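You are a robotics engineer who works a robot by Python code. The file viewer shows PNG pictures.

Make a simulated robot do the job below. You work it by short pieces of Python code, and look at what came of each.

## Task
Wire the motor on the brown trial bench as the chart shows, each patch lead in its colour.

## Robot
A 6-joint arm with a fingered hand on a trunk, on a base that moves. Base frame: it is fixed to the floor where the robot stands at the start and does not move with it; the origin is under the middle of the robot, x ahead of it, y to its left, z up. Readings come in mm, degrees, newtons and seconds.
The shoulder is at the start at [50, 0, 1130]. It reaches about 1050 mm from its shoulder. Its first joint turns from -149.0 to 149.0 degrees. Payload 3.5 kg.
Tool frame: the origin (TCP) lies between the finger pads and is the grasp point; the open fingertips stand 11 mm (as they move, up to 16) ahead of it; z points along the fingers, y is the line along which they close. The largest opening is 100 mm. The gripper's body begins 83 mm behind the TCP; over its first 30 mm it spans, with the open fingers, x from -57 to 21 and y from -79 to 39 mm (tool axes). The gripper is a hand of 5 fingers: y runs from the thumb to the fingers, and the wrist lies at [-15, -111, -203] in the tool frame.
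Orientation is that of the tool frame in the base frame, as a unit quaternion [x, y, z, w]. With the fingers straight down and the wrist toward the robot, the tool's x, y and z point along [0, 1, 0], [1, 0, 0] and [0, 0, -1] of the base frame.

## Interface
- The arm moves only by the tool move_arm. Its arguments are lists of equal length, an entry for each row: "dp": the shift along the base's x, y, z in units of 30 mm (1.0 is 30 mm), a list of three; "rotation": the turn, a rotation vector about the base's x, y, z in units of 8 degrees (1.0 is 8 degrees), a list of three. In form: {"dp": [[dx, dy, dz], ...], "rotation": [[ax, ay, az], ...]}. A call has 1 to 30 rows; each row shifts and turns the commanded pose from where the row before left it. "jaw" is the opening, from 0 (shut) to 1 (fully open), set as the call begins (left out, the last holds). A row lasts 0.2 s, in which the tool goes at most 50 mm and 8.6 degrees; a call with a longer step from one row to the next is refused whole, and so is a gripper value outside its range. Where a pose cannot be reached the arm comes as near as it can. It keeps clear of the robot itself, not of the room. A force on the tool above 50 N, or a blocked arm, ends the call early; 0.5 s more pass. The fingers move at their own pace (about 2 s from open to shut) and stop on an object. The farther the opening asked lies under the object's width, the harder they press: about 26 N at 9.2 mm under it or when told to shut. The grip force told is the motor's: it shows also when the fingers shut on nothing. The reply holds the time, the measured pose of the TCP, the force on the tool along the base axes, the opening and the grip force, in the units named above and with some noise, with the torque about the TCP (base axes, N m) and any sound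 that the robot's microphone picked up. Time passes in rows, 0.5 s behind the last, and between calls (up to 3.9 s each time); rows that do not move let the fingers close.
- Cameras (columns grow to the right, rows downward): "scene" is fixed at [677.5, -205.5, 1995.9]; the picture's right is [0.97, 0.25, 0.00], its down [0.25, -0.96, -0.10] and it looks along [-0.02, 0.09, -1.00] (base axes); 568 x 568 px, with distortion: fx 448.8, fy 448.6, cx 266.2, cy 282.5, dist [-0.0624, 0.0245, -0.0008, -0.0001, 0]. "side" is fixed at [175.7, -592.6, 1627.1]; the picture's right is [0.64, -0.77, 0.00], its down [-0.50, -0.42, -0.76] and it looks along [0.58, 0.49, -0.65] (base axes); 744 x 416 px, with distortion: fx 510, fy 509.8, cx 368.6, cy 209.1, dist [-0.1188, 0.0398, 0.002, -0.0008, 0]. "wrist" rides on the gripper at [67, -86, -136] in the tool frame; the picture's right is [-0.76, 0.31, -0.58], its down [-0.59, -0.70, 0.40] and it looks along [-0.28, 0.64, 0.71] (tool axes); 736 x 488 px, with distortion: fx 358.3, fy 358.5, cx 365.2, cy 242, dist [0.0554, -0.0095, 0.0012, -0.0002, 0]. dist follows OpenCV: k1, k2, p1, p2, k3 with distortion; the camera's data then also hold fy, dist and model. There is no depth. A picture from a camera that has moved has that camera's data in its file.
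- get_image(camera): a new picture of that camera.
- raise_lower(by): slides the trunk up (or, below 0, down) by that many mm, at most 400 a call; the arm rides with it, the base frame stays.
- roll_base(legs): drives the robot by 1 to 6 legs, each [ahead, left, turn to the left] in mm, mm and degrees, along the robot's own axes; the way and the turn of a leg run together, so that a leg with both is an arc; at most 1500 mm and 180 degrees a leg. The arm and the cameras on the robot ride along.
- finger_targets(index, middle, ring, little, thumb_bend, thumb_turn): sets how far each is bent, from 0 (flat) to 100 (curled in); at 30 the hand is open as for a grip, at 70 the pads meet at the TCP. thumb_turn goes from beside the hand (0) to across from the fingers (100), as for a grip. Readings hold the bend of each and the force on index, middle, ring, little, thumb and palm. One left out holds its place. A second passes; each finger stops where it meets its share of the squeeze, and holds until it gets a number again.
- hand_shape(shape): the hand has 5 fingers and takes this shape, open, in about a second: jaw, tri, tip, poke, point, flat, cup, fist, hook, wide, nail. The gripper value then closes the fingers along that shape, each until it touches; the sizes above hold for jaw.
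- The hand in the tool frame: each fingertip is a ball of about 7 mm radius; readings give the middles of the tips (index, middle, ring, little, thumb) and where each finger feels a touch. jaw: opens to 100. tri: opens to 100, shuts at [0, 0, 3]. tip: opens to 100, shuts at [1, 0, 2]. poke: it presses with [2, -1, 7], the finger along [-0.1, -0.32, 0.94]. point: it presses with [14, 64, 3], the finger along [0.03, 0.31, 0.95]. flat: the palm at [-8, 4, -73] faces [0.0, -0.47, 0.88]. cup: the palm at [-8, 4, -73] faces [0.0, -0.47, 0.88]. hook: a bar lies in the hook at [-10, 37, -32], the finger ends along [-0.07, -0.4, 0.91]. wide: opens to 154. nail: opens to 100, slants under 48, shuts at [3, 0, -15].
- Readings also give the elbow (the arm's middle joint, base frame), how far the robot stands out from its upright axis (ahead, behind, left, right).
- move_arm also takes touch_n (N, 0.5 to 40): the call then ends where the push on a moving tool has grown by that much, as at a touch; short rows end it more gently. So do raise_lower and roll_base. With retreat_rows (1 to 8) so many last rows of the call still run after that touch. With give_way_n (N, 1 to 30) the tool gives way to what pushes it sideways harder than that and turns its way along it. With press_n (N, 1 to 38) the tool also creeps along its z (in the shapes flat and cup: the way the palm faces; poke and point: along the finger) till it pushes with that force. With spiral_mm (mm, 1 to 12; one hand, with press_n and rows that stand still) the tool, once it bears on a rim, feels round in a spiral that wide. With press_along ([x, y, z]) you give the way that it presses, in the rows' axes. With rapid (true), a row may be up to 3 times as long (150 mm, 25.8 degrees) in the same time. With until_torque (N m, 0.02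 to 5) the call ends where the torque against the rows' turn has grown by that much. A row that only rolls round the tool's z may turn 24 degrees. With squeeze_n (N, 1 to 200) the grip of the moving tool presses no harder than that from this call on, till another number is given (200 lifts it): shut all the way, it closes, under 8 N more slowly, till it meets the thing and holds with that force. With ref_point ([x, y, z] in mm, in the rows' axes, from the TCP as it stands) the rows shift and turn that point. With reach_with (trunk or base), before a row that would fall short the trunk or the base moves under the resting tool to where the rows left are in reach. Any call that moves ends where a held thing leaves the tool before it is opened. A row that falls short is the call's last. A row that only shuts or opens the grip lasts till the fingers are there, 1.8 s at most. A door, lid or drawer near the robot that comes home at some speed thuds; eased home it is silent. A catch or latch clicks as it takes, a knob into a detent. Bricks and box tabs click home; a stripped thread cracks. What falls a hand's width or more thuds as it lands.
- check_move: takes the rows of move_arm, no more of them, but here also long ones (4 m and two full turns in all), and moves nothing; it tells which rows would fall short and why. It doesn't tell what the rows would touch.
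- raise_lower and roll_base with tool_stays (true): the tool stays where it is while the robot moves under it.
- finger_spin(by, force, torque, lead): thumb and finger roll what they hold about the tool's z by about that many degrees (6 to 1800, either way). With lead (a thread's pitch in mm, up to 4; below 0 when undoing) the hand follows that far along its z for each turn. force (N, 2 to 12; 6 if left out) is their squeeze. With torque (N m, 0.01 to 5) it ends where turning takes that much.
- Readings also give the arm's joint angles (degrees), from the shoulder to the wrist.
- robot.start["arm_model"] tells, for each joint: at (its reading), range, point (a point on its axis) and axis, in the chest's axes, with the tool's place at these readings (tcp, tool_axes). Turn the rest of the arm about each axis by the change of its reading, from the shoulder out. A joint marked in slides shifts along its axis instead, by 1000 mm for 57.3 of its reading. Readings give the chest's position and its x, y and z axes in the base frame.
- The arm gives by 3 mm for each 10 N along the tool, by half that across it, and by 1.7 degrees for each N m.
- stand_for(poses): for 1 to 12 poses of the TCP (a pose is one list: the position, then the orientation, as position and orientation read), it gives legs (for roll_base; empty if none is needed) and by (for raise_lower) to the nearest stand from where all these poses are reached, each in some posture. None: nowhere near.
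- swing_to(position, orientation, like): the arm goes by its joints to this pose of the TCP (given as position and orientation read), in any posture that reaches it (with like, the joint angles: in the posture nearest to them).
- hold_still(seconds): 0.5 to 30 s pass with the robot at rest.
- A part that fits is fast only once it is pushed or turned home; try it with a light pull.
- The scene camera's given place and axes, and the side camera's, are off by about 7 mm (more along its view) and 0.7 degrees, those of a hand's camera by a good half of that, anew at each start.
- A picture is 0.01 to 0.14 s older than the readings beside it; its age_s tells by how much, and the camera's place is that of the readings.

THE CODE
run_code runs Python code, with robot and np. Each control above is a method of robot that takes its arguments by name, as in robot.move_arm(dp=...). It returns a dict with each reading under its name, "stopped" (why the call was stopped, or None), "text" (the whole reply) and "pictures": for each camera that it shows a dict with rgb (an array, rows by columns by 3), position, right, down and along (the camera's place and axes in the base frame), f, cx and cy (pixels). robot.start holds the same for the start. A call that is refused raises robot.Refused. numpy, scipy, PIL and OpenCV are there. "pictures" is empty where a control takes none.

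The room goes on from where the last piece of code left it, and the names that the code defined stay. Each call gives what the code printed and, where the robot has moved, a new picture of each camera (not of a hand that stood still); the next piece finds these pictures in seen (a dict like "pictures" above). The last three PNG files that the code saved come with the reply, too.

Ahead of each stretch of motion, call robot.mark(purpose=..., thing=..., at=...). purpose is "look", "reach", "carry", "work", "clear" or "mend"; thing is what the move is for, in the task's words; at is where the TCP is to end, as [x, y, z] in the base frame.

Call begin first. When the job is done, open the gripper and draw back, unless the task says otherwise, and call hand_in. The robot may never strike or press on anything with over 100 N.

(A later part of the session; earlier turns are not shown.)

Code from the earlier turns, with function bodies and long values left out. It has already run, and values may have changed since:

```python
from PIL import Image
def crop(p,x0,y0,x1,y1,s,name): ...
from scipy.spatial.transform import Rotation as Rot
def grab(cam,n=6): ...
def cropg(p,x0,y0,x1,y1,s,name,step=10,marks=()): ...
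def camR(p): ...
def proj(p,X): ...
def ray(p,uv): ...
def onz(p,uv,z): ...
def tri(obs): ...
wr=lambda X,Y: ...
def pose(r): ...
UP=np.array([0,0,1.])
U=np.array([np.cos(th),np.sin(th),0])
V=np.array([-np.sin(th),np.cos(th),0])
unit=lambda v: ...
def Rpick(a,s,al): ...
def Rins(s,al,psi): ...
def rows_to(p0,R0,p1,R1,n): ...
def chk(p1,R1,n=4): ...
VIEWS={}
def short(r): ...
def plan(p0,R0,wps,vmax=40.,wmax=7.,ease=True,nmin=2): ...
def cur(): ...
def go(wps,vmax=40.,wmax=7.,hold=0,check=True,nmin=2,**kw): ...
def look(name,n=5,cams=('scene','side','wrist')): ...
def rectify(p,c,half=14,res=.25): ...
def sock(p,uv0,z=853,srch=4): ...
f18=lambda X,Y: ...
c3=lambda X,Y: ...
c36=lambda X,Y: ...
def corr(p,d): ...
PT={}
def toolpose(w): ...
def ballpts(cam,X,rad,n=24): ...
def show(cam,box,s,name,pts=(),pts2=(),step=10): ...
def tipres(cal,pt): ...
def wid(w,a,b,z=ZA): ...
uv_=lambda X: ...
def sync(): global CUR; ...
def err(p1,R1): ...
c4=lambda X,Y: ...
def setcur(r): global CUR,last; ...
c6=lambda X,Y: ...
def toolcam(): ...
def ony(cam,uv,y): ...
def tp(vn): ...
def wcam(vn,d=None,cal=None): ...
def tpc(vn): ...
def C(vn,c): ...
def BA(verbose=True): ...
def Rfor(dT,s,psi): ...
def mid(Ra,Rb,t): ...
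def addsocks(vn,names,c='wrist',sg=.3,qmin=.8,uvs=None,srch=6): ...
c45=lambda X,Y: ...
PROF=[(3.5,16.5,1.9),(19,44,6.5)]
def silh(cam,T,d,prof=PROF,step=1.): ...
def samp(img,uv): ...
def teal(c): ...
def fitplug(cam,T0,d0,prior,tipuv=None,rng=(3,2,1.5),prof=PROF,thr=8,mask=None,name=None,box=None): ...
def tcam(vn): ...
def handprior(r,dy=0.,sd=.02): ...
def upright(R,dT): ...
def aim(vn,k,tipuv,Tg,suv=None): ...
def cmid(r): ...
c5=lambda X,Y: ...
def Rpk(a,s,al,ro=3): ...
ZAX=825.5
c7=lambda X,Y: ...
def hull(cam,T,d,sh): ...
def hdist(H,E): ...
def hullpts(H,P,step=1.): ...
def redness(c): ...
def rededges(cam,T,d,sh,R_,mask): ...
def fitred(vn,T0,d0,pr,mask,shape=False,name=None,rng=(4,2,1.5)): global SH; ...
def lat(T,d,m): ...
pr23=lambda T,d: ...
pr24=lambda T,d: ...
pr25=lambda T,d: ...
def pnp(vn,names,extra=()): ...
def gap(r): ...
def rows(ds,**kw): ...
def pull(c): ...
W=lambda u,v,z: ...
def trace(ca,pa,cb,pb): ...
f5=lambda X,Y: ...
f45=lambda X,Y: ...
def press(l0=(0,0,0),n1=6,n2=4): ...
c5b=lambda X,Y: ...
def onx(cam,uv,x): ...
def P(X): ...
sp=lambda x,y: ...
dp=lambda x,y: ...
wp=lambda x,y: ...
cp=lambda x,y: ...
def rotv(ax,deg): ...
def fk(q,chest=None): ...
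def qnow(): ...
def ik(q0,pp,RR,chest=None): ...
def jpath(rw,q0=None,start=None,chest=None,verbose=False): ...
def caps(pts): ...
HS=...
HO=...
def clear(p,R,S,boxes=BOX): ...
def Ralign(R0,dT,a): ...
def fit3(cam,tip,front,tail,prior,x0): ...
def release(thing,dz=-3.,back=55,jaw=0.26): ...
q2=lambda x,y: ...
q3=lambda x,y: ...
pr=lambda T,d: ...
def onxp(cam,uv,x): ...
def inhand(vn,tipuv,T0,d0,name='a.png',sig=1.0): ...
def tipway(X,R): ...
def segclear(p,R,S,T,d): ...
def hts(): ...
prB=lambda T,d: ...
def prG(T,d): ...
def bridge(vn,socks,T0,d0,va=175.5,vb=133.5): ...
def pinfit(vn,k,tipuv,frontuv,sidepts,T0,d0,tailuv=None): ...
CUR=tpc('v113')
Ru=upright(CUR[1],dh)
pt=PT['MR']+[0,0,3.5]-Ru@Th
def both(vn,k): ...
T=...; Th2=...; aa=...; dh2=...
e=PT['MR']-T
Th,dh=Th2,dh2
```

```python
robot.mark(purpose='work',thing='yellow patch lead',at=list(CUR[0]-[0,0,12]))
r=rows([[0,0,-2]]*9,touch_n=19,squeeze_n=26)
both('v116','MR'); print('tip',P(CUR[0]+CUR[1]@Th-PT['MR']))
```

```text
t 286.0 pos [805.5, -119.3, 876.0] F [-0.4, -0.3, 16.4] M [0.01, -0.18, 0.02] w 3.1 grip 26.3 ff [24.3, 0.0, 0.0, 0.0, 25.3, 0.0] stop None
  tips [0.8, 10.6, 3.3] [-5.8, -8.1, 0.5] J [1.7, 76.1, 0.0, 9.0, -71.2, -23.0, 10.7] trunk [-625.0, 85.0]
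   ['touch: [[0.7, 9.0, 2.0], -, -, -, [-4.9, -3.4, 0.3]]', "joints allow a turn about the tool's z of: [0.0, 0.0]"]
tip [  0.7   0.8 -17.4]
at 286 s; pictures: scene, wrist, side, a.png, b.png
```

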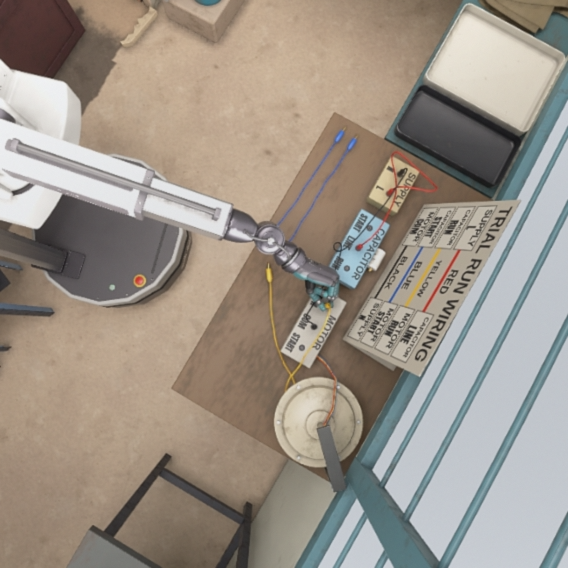

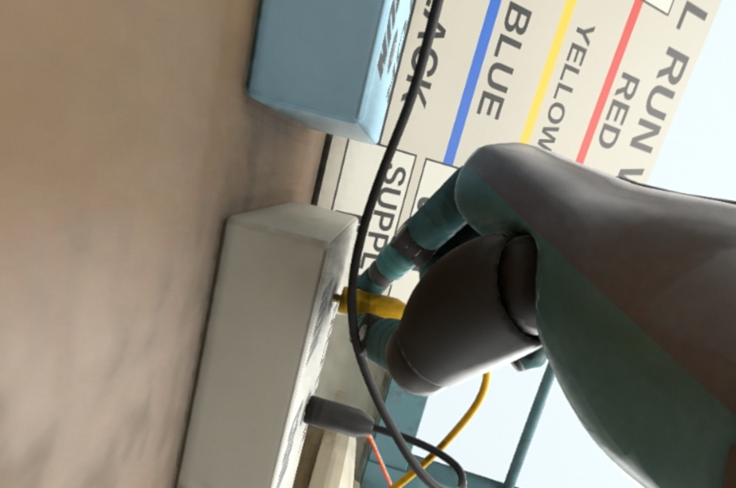

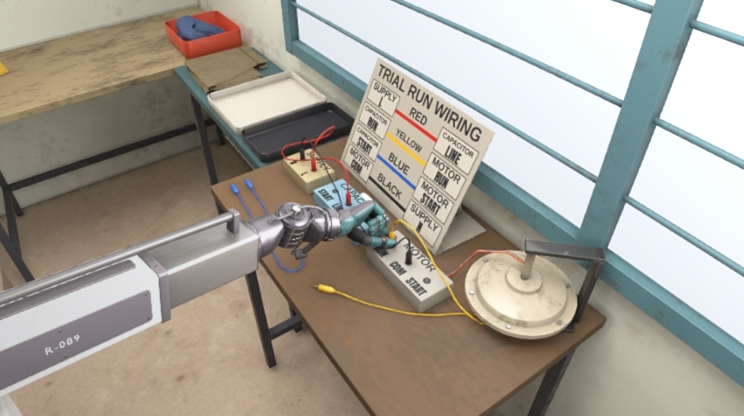

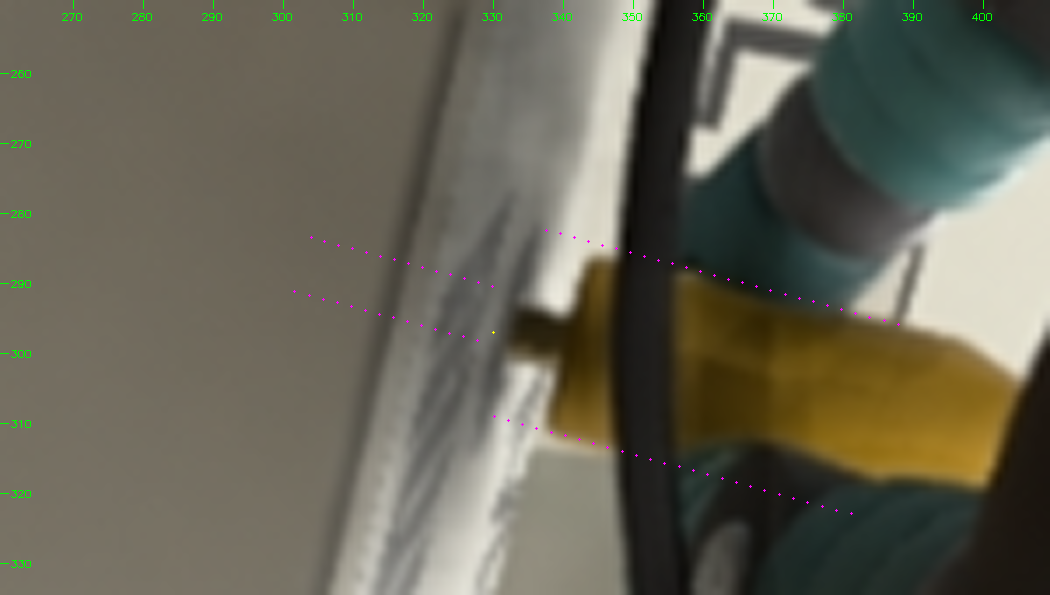

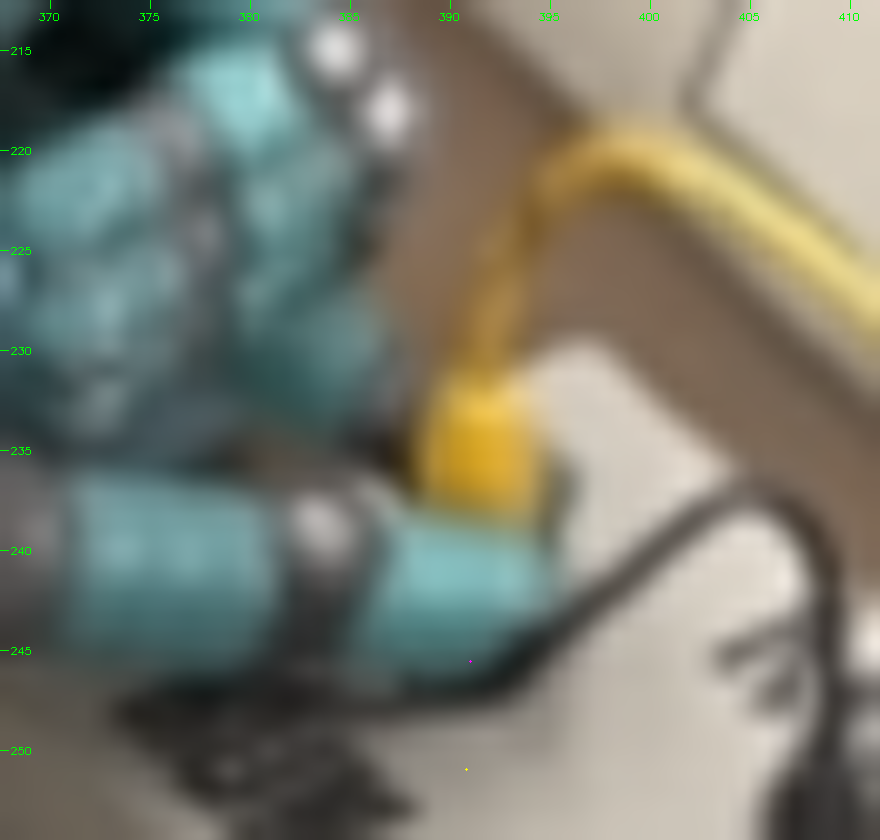

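```python
r=rows([[0,0,-1.8]]*4,touch_n=9)
both('v117','MR'); print('tip',P(CUR[0]+CUR[1]@Th-PT['MR']))
```

```text
t 287.2 pos [805.3, -118.6, 870.7] F [-0.9, -0.6, 18.7] M [0.07, -0.17, -0.05] w 3.0 grip 26.1 ff [24.6, 0.0, 0.1, 0.0, 25.7, 0.0] stop None
  tips [0.8, 10.6, 3.3] [-7.5, -6.4, 2.0] J [1.7, 75.6, 0.0, 9.1, -72.7, -22.8, 12.2] trunk [-625.0, 85.0]
   ['touch: [[1.6, 8.6, 1.6], -, -, -, [-6.4, -2.9, 0.9]]', "joints allow a turn about the tool's z of: [0.0, 0.0]", 'heard: snap']
tip [  0.5   0.7 -22.7]
at 287 s; pictures: scene, wrist, side, a.png, b.png
```

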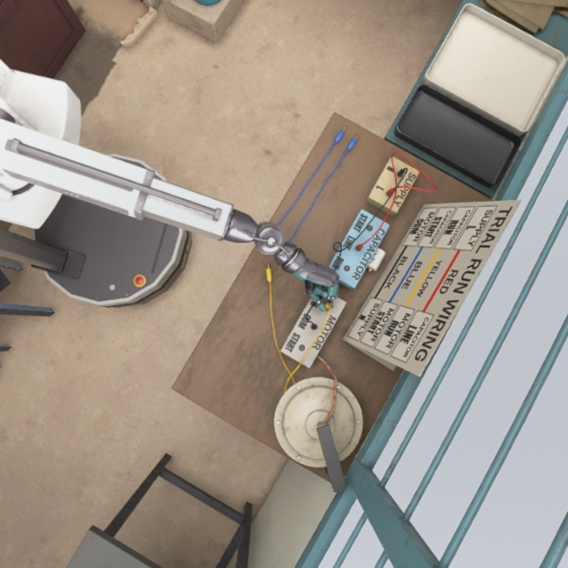

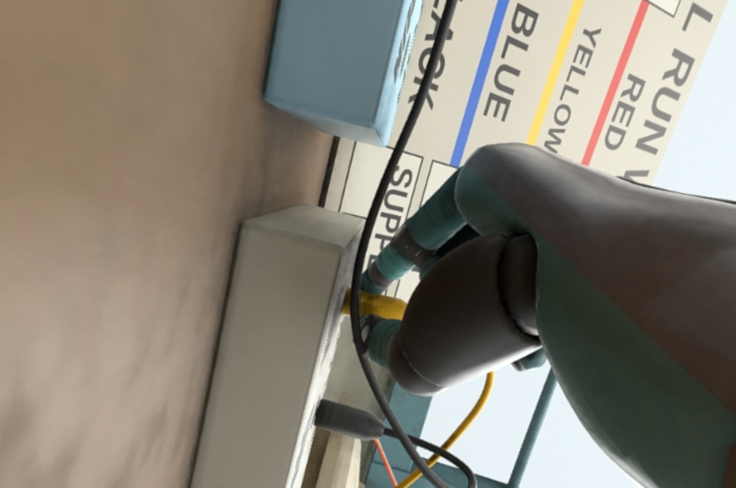

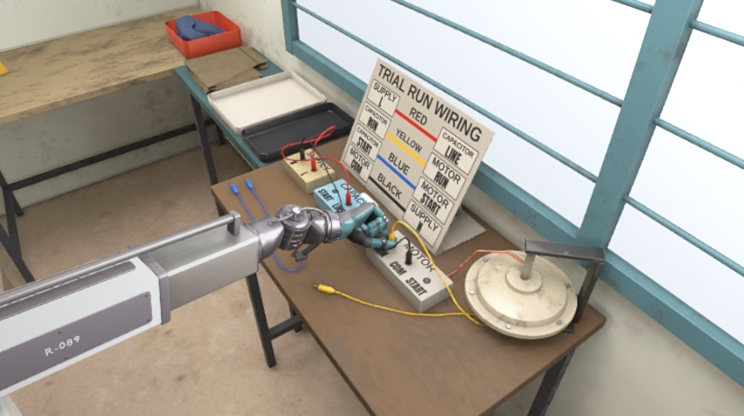

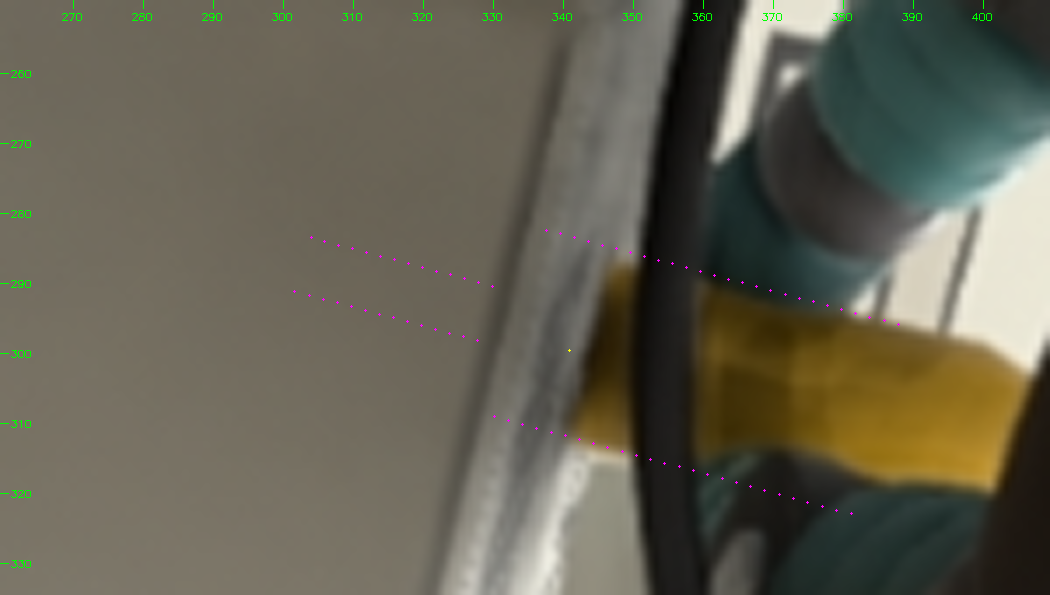

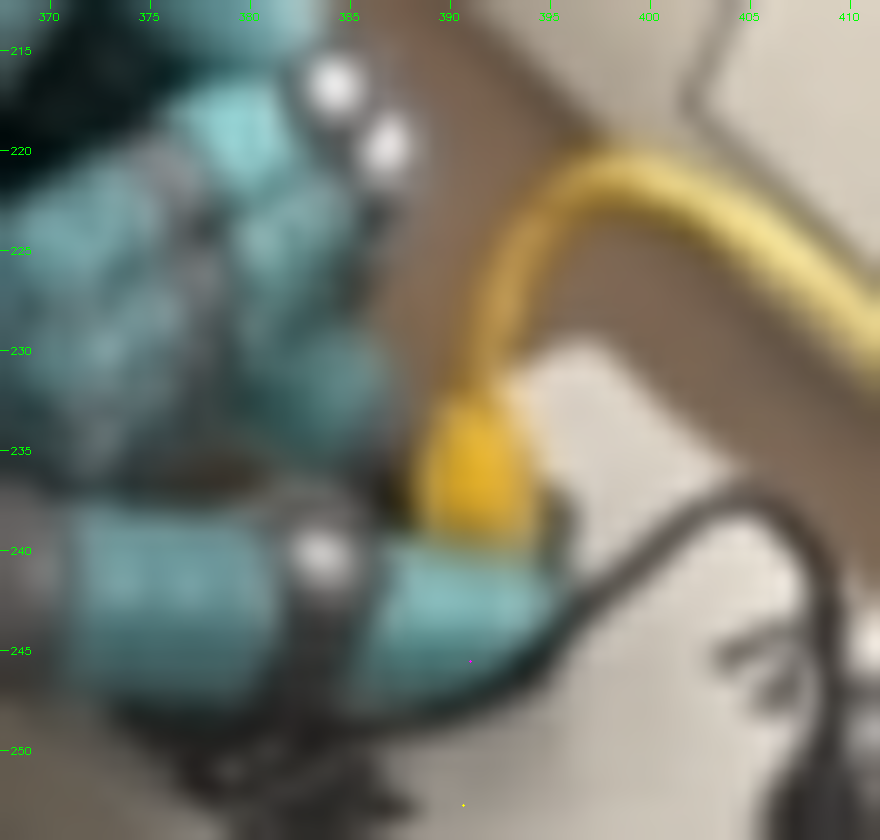

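```python
robot.mark(purpose='work',thing='yellow patch lead',at=list(CUR[0]+[0,0,6]))
r=pull(0.5)
both('v118','MR')
```

```text
t 288.4 pos [806.5, -120.2, 873.3] F [-1.2, 0.3, -1.1] M [-0.03, -0.05, 0.0] w 2.4 grip 26.4 ff [25.6, 0.1, 0.0, 0.0, 26.2, 0.0] stop None
  tips [0.8, 10.6, 3.3] [-4.6, -8.1, 2.3] J [1.8, 76.2, 0.0, 9.0, -70.5, -23.2, 9.9] trunk [-625.0, 85.0]
   ['mean force: [-1.43, 0.18, -1.51]', 'touch: [[1.4, 7.6, 2.0], -, -, -, [-3.6, -3.6, 0.7]]', "joints allow a turn about the tool's z of: [0.0, 0.0]"]
pulled 10.85 -> -1.51
at 288 s; pictures: scene, wrist, side, a.png, b.png
```

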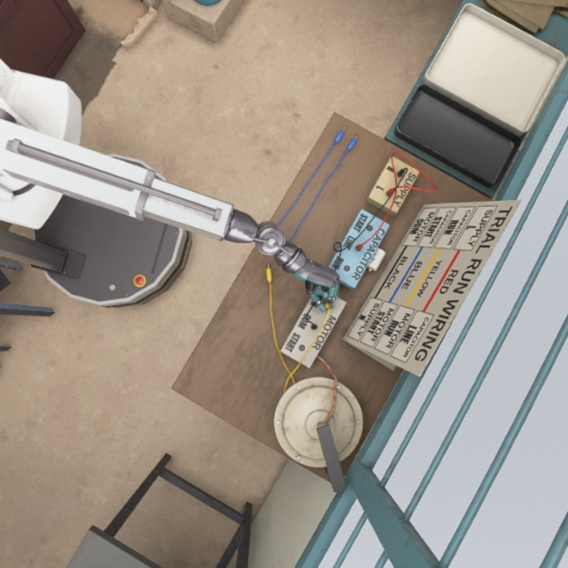

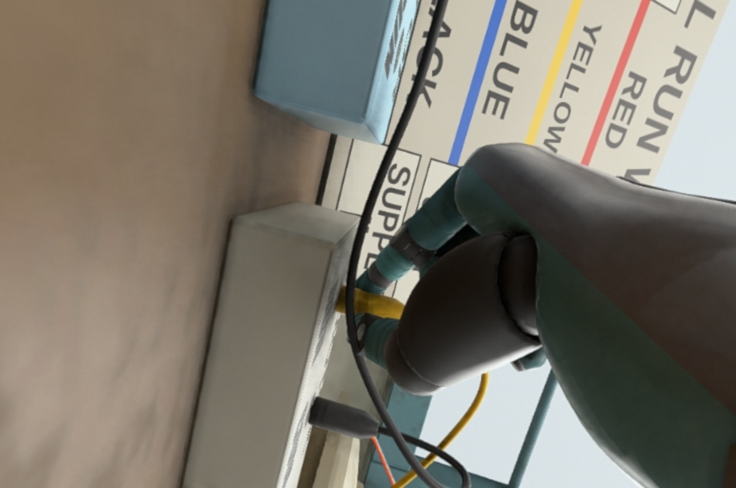

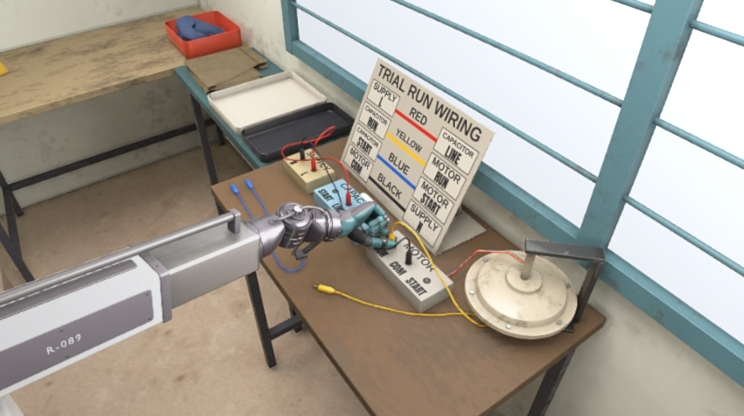

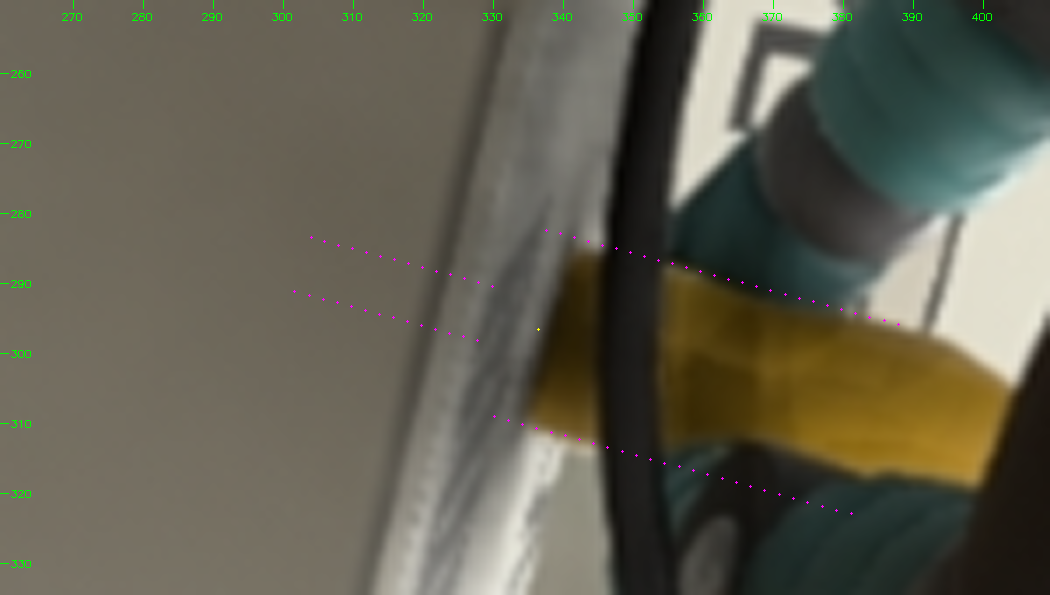

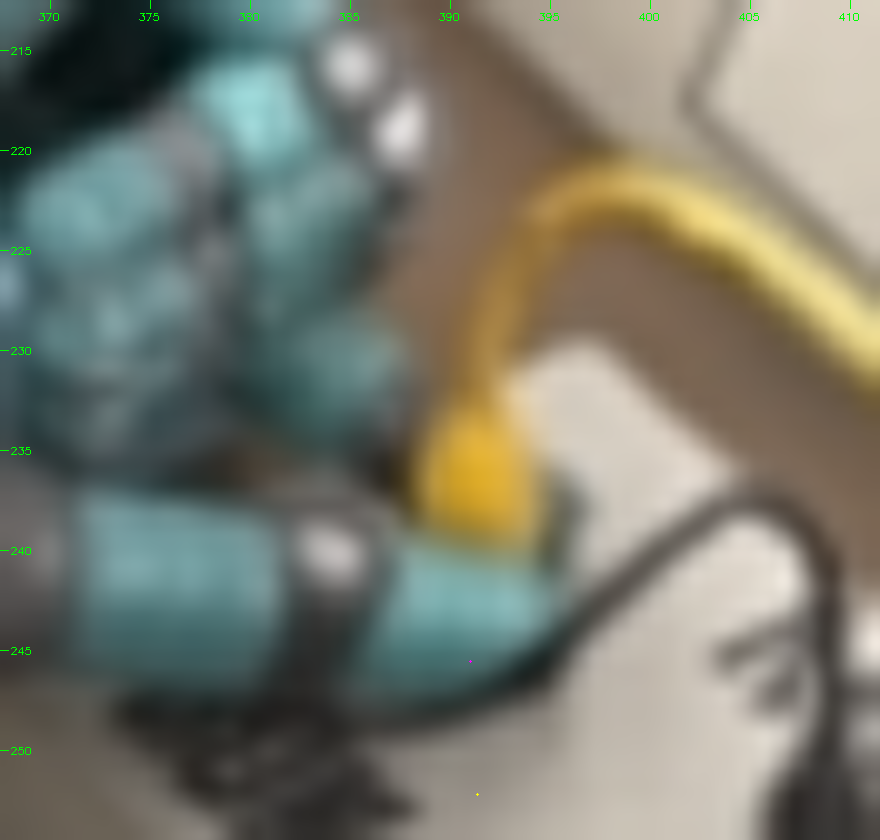

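```python
r=rows([[0,0,1.0]]*2+[[0,0,0]]*2)
both('v119','MR')
sc=C('v113','scene'); look('v119s',6,('scene','side')); sc=C('v119s','scene'); sd=C('v119s','side')
Image.fromarray(np.concatenate([show(sc,(250,255,290,295),14,None,step=5),show(sd,(305,268,345,308),14,None,step=5)],1)).save('c.png')
```

```text
t 289.3 pos [806.4, -120.7, 873.7] F [-1.6, 0.1, -6.9] M [-0.02, 0.02, 0.03] w 2.3 grip 26.0 ff [25.1, 0.0, 0.1, 0.1, 25.8, 0.0] stop None
  tips [0.8, 10.6, 3.3] [-4.6, -8.0, 2.6] J [1.8, 76.3, 0.0, 9.0, -70.1, -23.1, 9.5] trunk [-625.0, 85.0]
   ['mean force: [-1.04, 0.93, -6.81]', 'touch: [[1.2, 8.2, 2.1], -, -, -, [-3.5, -4.4, 0.5]]', "joints allow a turn about the tool's z of: [0.0, 0.0]"]
at 289 s; pictures: scene, wrist, side, a.png, b.png, c.png
```

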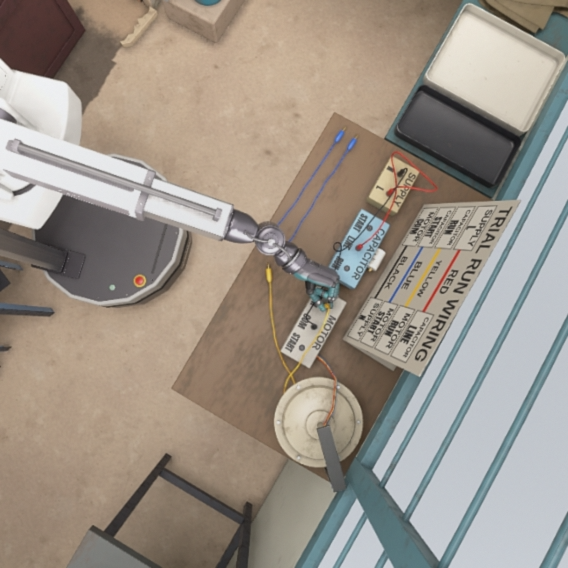

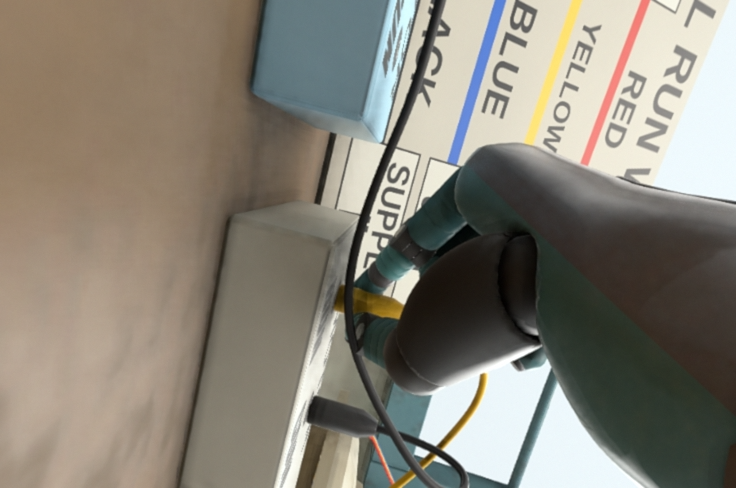

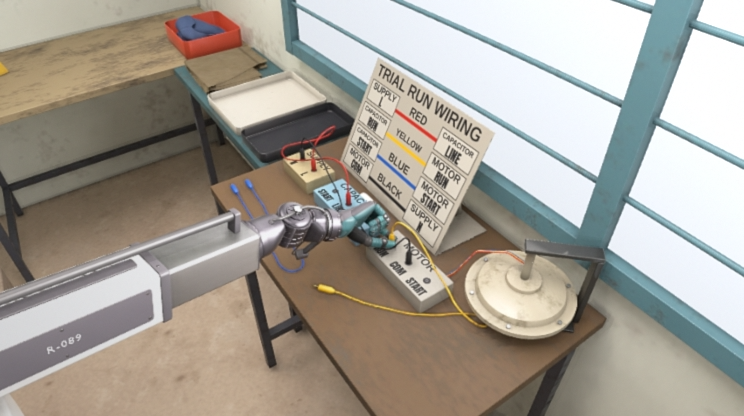

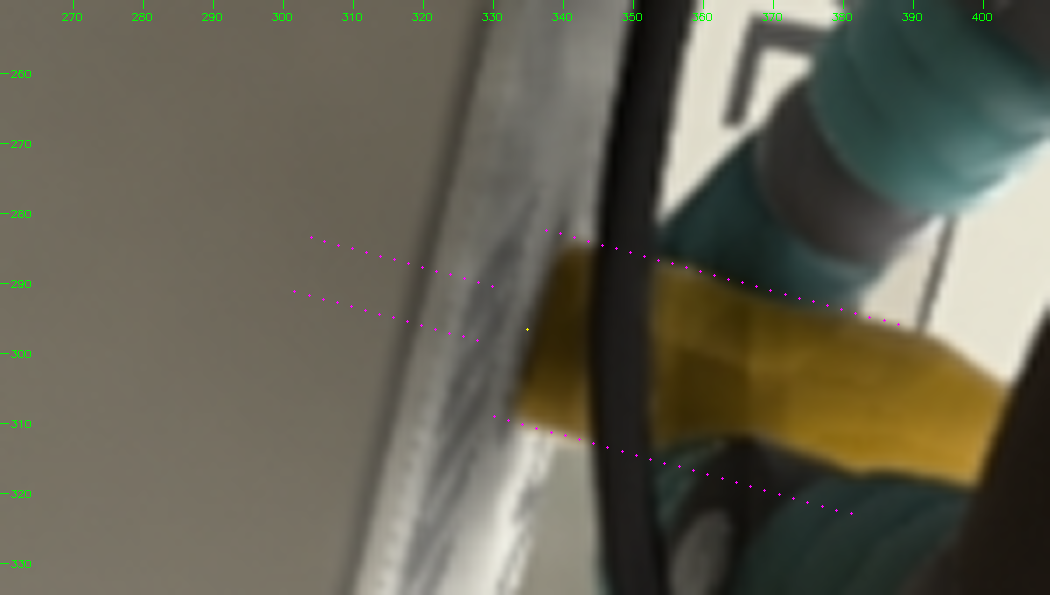

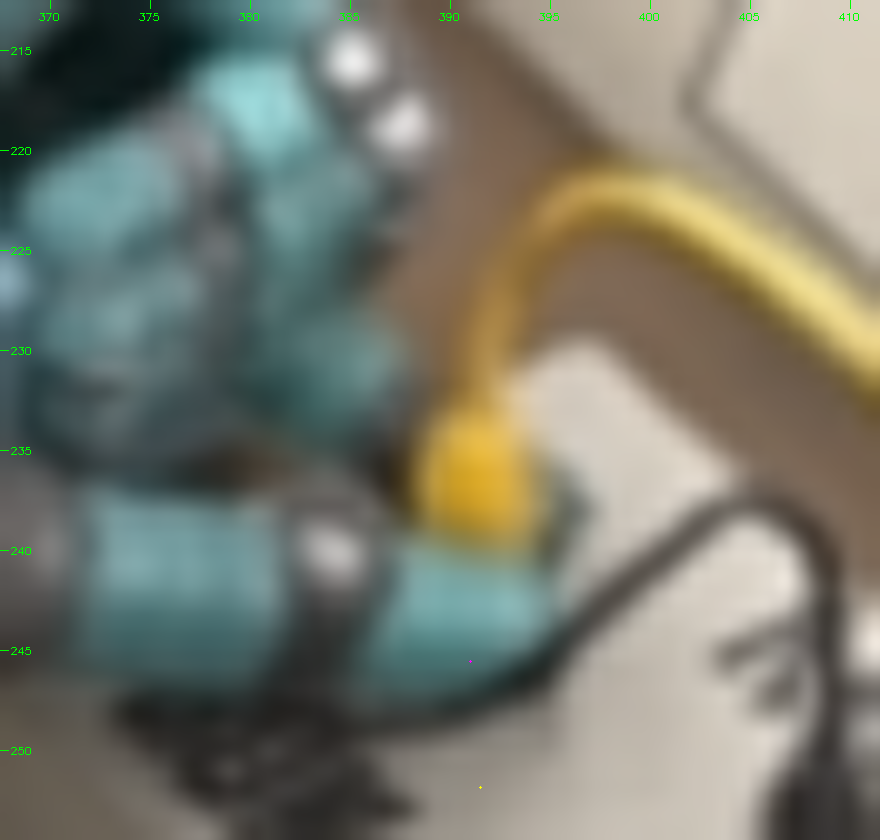

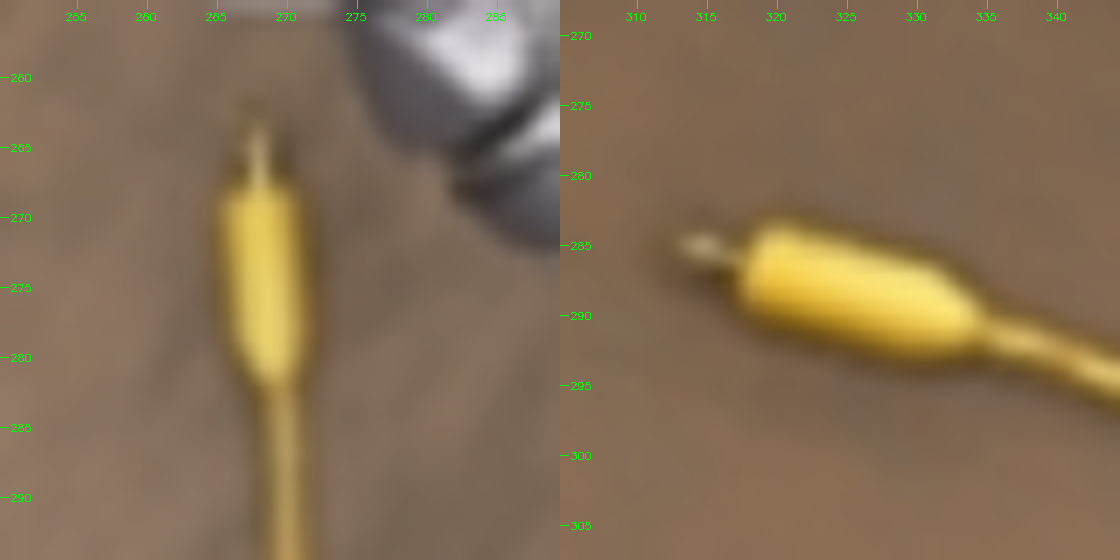

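```python
p,R=CUR; zh=unit([R[0,2],R[1,2],0])
steps=[(4,2),(8,5),(12,10),(14,16),(12,16),(6,9)]
end=p+sum(-zh*a_+UP*b_ for a_,b_ in steps)
robot.mark(purpose='clear',thing='yellow patch lead',at=list(end))
r=robot.move_arm(dp=[[0,0,-1./30]]+[[0,0,0]]*4+[list((-zh*a_+UP*b_)/30) for a_,b_ in steps],rotation=[[0,0,0]]*11,jaw=0.25); setcur(r); short(r)
look('v120',5)
sc=C('v120','scene'); sd=C('v120','side')
fr=(onz(sc,np.array([268.1,267.8]),ZAX)+onz(sd,np.array([318.3,286.2]),ZAX))/2; ta=(onz(sc,np.array([269.3,282.3]),ZAX)+onz(sd,np.array([334.5,290.7]),ZAX))/2
dy=unit(fr-ta); Ty=fr+17.8*dy; print(P(Ty),P(dy*100),np.linalg.norm(fr-ta))
```

```text
t 291.9 pos [783.7, -69.0, 932.2] F [-0.1, -0.2, -0.7] M [0.0, 0.0, -0.01] w 25.0 grip 0.0 ff [0.0, 0.0, 0.1, 0.0, 0.0, 0.1] stop None
  tips [0.1, 18.4, 3.9] [0.3, -21.1, 2.5] J [-3.1, 81.1, 0.0, 7.0, -63.8, -29.4, 3.6] trunk [-625.0, 85.0]
   ["joints allow a turn about the tool's z of: [160.0, -170.0]"]
[625.3 128.6 825.5] [-57.9  81.5   0. ] 37.1284732386848
at 292 s; pictures: scene, wrist, side
```

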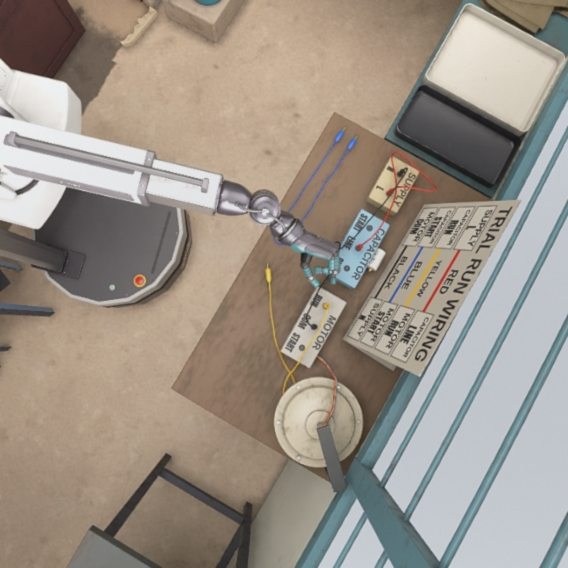

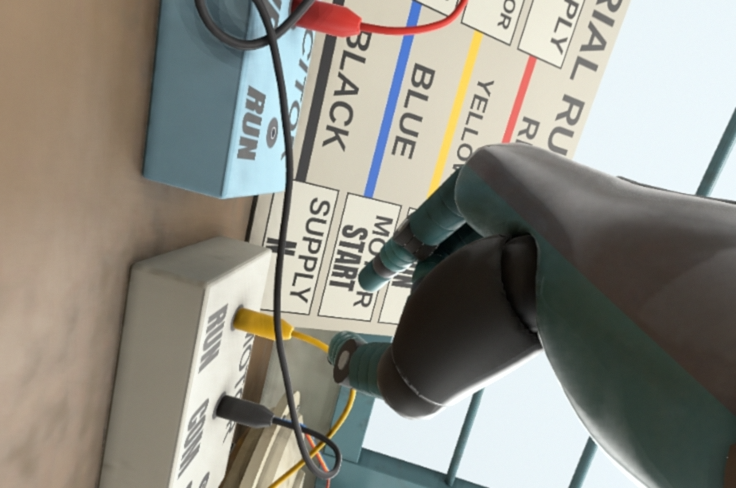

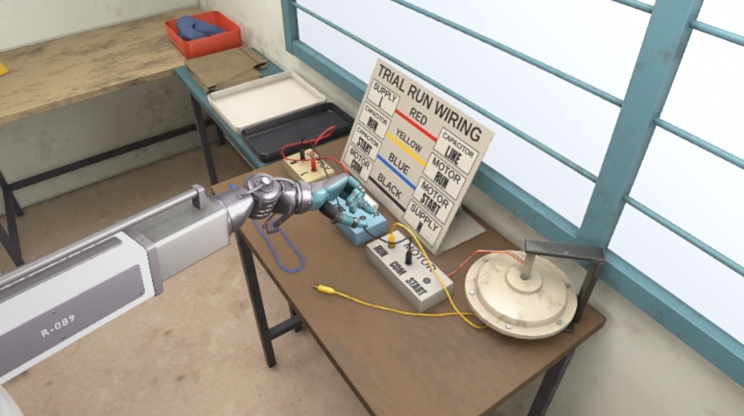

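```python
def plugclear(p,R,S,k,top=75):
    X=p+S[:,:3]@R.T; h=np.clip(X[:,2]-859.5,0,top); rad=np.interp(h,[0,26,35,36],[6.4,6.4,3.5,2])
    return (np.linalg.norm(X-(PT[k]+h[:,None]*UP),axis=1)-rad-S[:,3]).min()
def bridgepose(ut,vt,th,al,ro,Th,dh):
    a=V*np.cos(np.radians(th))+U*np.sin(np.radians(th)); tl=np.radians(4.3); dg=a*np.cos(tl)-UP*np.sin(tl)
    R=Ralign(Rpk(a,1,al-4.3,ro),dh,dg); T=W(ut,vt,861.1); return T-R@Th,R
for al in (26,31):
    d_=np.array([np.cos(np.radians(al)),0,np.sin(np.radians(al))]); T_=np.array([0.5,3,2.])+33*d_
    for th in (0,10):
        for ro in (0,-10,-20):
            for ut in (779,784):
                p_,R_=bridgepose(ut+33*np.sin(np.radians(th)),181,th,al,ro,T_,d_)
                print(al,th,ro,ut,'MR',plugclear(p_,R_,HS,'MR').round(1),'boxes',clear(p_,R_,HS)[1:3].round(1))
al=31; d_=np.array([np.cos(np.radians(al)),0,np.sin(np.radians(al))]); T_=np.array([0.5,3,2.])+30*d_
for k,nb in (('CR','CL'),('CS','SL'),('CS','CL'),('MS','MC')):
    print(k,nb,[(psi,plugclear(PT[k]-[0,0,18]-Rfor(d_,1,psi)@T_,Rfor(d_,1,psi),HO,nb).round(1)) for psi in (20,30,40,50,60,70,80,90)])
```

```text
26 0 0 779 MR 0.8 boxes [18.1 11.3]
26 0 0 784 MR -3.1 boxes [18.1 11.3]
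26 0 -10 779 MR 5.1 boxes [18.1 10.8]
26 0 -10 784 MR 0.8 boxes [18.1 10.8]
26 0 -20 779 MR 9.6 boxes [18.1  9.5]
26 0 -20 784 MR 5.0 boxes [18.1  9.5]
26 10 0 779 MR 6.8 boxes [17.1 10.6]
26 10 0 784 MR 2.1 boxes [17.1 10.6]
26 10 -10 779 MR 11.5 boxes [17.1 10.9]
26 10 -10 784 MR 6.7 boxes [17.1 10.9]
26 10 -20 779 MR 16.3 boxes [17.1 11.4]
26 10 -20 784 MR 11.5 boxes [17.1 11.4]
31 0 0 779 MR -0.6 boxes [18.1 11.1]
31 0 0 784 MR -4.9 boxes [18.1 11.1]
31 0 -10 779 MR 2.5 boxes [18.1 10. ]
31 0 -10 784 MR -2.0 boxes [18.1 10. ]
31 0 -20 779 MR 6.6 boxes [18.1  8.7]
31 0 -20 784 MR 1.9 boxes [18.1  8.6]
31 10 0 779 MR 5.1 boxes [17.2 10.6]
31 10 0 784 MR 1.0 boxes [17.2 10.6]
31 10 -10 779 MR 9.5 boxes [17.1 11. ]
31 10 -10 784 MR 4.6 boxes [17.1 11. ]
31 10 -20 779 MR 13.7 boxes [17.1 10.9]
31 10 -20 784 MR 8.9 boxes [17.1 10.9]
CR CL [(20, np.float64(-11.6)), (30, np.float64(-5.1)), (40, np.float64(1.3)), (50, np.float64(6.7)), (60, np.float64(11.4)), (70, np.float64(13.6)), (80, np.float64(17.8)), (90, np.float64(23.3))]
CS SL [(20, np.float64(15.2)), (30, np.float64(23.3)), (40, np.float64(35.0)), (50, np.float64(47.1)), (60, np.float64(53.6)), (70, np.float64(57.8)), (80, np.float64(60.7)), (90, np.float64(64.9))]
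CS CL [(20, np.float64(39.9)), (30, np.float64(35.5)), (40, np.float64(31.3)), (50, np.float64(27.5)), (60, np.float64(24.3)), (70, np.float64(22.0)), (80, np.float64(20.0)), (90, np.float64(16.3))]
MS MC [(20, np.float64(-11.6)), (30, np.float64(-5.0)), (40, np.float64(1.4)), (50, np.float64(6.8)), (60, np.float64(11.5)), (70, np.float64(13.7)), (80, np.float64(18.0)), (90, np.float64(23.4))]
at 292 s; pictures: none, as the robot has not moved
```

```python
AL=29; dT=np.array([np.cos(np.radians(AL)),0,np.sin(np.radians(AL))]); nT=np.array([-dT[2],0,dT[0]])
FP=np.array([0.5,2.5,3.])+3*nT; TT=FP+34*dT
Rg=Rpk(dy,1,AL,4.0); pg=Ty-Rg@TT; ph=pg+[0,0,24]
p0,R0=CUR
wps=[(W(715,135,935),mid(R0,Rg,.35)),(pg+[0,0,60],mid(R0,Rg,.92)),(ph,Rg)]
rw=plan(p0,R0,wps,30,7); Q=jpath(rw)
pp,RR=p0,R0; mn=[]
for d_,r_ in zip(rw['dp'],rw['rotation']):
    pp=pp+np.array(d_)*30; RR=Rot.from_rotvec(np.array(r_)*8,degrees=True).as_matrix()@RR; mn.append(clear(pp,RR,HO))
print(np.min(mn,0))
robot.mark(purpose='reach',thing='yellow patch lead',at=list(ph))
r=go(wps,30,7)
look('v121',5)
w=C('v121','wrist'); a,_=silh(w,Ty,dy,PROF)
show(w,(250,230,450,400),5,'a.png',a)
```

```text
rows 14 min|J6| 29.4 max step [ 2.6  2.7  1.  14.   4.3  9. ] slide 5.1 8.5 end [ 21.  81.   8.  43. -74. -40.]
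[209.16  69.62  62.93 227.34  93.71  92.59  22.75]
t 295.3 pos [646.6, -76.7, 855.9] F [0.4, -0.1, -0.2] M [0.02, -0.02, -0.02] w 25.0 grip 0.0 ff [0.0, 0.0, 0.0, 0.1, 0.0, 0.0] stop None
  tips [0.1, 18.4, 3.9] [0.3, -21.1, 2.5] J [21.2, 81.1, 0.0, 8.5, 42.9, -74.3, -40.2] trunk [-625.0, 85.0]
   ["joints allow a turn about the tool's z of: [140.0, -30.0]"]
at 295 s; pictures: scene, wrist, side, a.png
```

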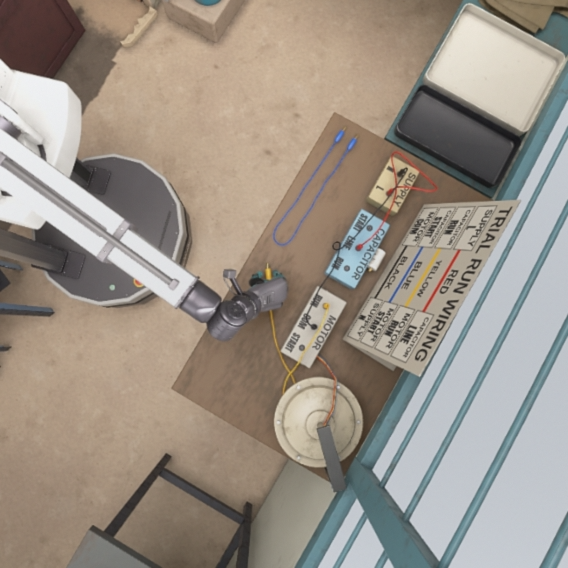

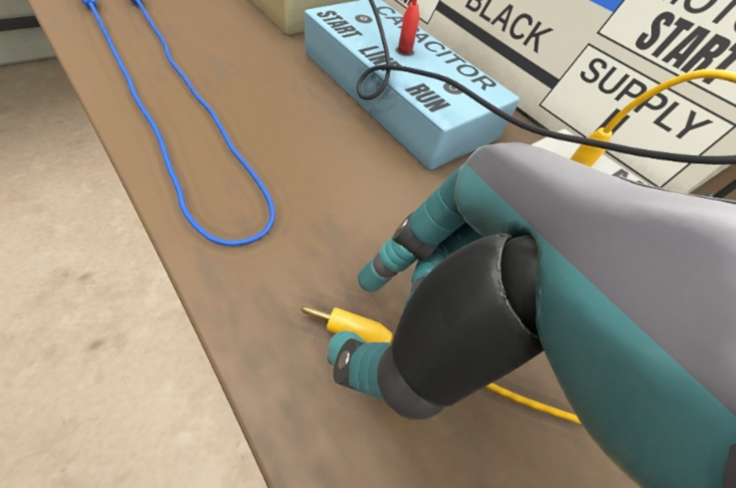

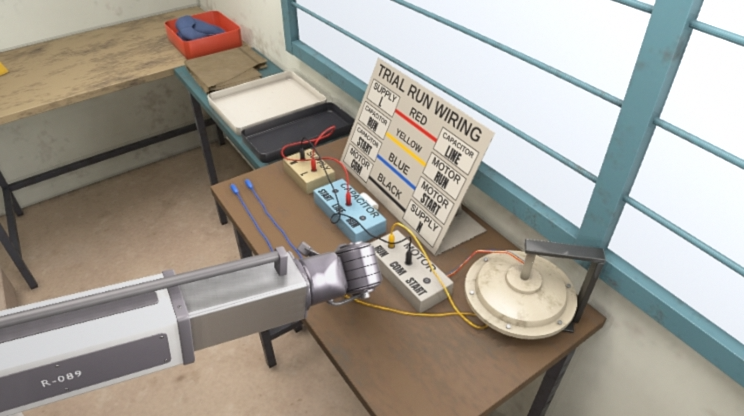

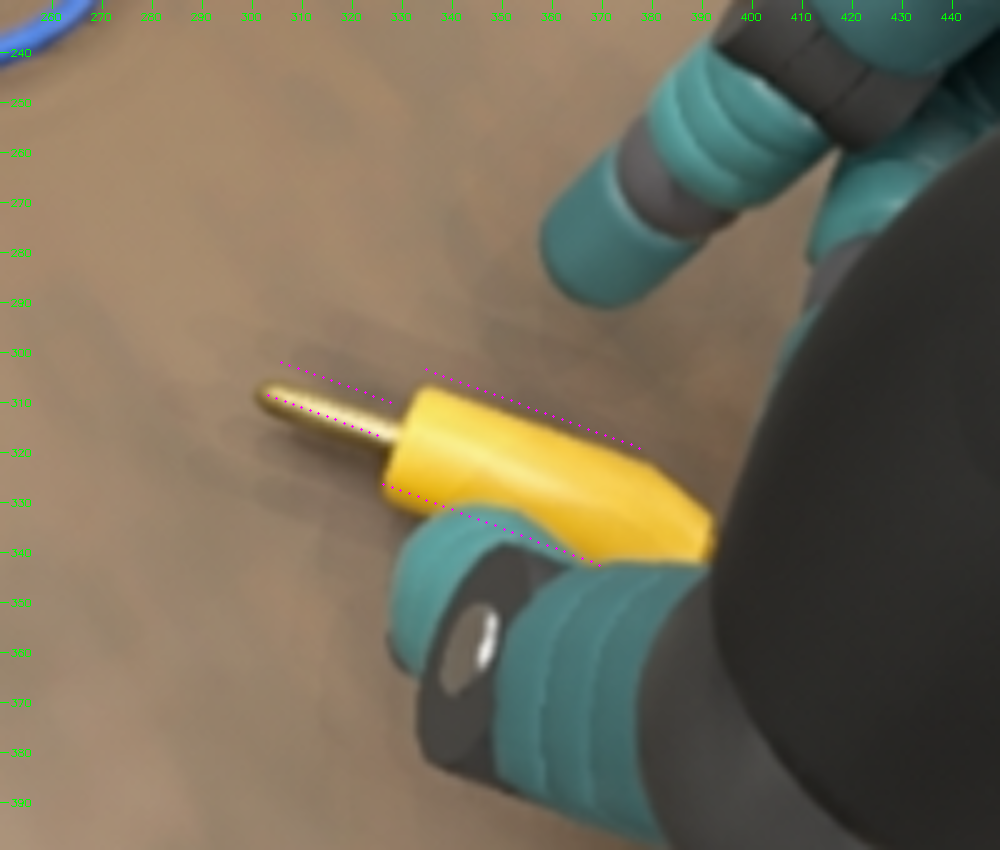

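```python
t0=onz(w,np.array([300.3,307.8]),ZAX)
Ty,dyb=fitplug(w,t0,dy,pr,tipuv=np.array([300.3,307.8]),rng=(2,1.5)); print(P(Ty),P(dyb*100))
dy=unit(dy+dyb); Rg=Rpk(dy,1,AL,4.0); pg=Ty-Rg@TT; CUR=tpc('v121'); print(pg,CUR[0])
robot.mark(purpose='reach',thing='yellow patch lead',at=list(pg))
r=go([(pg+[0,0,13],Rg),(pg+[0,0,-1.5],Rg)],vmax=4,touch_n=3); hts()
look('v122',3,('wrist',))
p,R=CUR; print('plug in tool',R.T@(Ty-34*dy-p))
if r['stopped'] and abs(CUR[0][2]-pg[2])<3:
    r=robot.move_arm(dp=[[0,0,0]]*10,rotation=[[0,0,0]]*10,jaw=0,squeeze_n=5,press_n=5,press_along=[0,0,-1]); setcur(r); short(r); hts()
look('v123',4)
Image.fromarray(np.concatenate([show(tcam(v),(285,255,415,350),6,None) for v in ('v122','v123')],0)).save('a.png')
```

```text
fit tip [635.78 -44.73 825.51] dir [-0.36  0.93  0.  ] n 43 dr [-0.5  -0.12]
[624.8 125.7 825.5] [-59.4  80.4   0.1]
[646.39 -79.09 831.05] [645.9  -76.87 856.23]
t 297.5 pos [647.1, -79.5, 832.6] F [0.2, -0.3, 1.2] M [-0.01, 0.01, 0.0] w 24.6 grip 0.0 ff [0.6, 0.0, 0.0, 0.0, 0.0, 0.0] stop stopped in row 8: the force on the tool changed by as much as was asked; the commanded pose now lies on the row's line, as far along as the tool got
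  tips [0.1, 18.4, 3.9] [0.3, -21.1, 2.5] J [21.3, 79.1, 0.0, 8.8, 43.3, -72.9, -41.8] trunk [-625.0, 85.0]
   ['touch: [[-6.0, 22.9, 9.9], -, -, -, -]', "joints allow a turn about the tool's z of: [140.0, -30.0]", "stopped in row 8: the force on the tool changed by as much as was asked; the commanded pose now lies on the row's line, as far along as the tool got"]
y.z -4.0 tip heights 827.7 831.8 [np.float64(819.2), None, None, None, None]
plug in tool [-1.3   1.96  6.96]
t 301.9 pos [648.0, -78.8, 830.9] F [0.2, 0.0, 4.5] M [0.06, 0.0, -0.01] w 13.0 grip 5.4 ff [6.5, 0.1, 0.0, 0.0, 4.7, 0.1] stop None
  tips [1.1, 17.3, 4.1] [0.6, -5.9, 2.5] J [21.3, 79.0, 0.0, 8.9, 43.4, -72.8, -41.9] trunk [-625.0, 85.0]
   ['mean force: [0.31, -0.6, 4.59]', 'touch: [[-1.9, 15.8, 7.8], -, -, -, [-0.3, -1.3, 4.0]]', "joints allow a turn about the tool's z of: [140.0, -30.0]"]
y.z -3.8 tip heights 827.4 830.1 [np.float64(822.8), None, None, None, np.float64(828.0)]
at 302 s; pictures: scene, wrist, side, a.png
```

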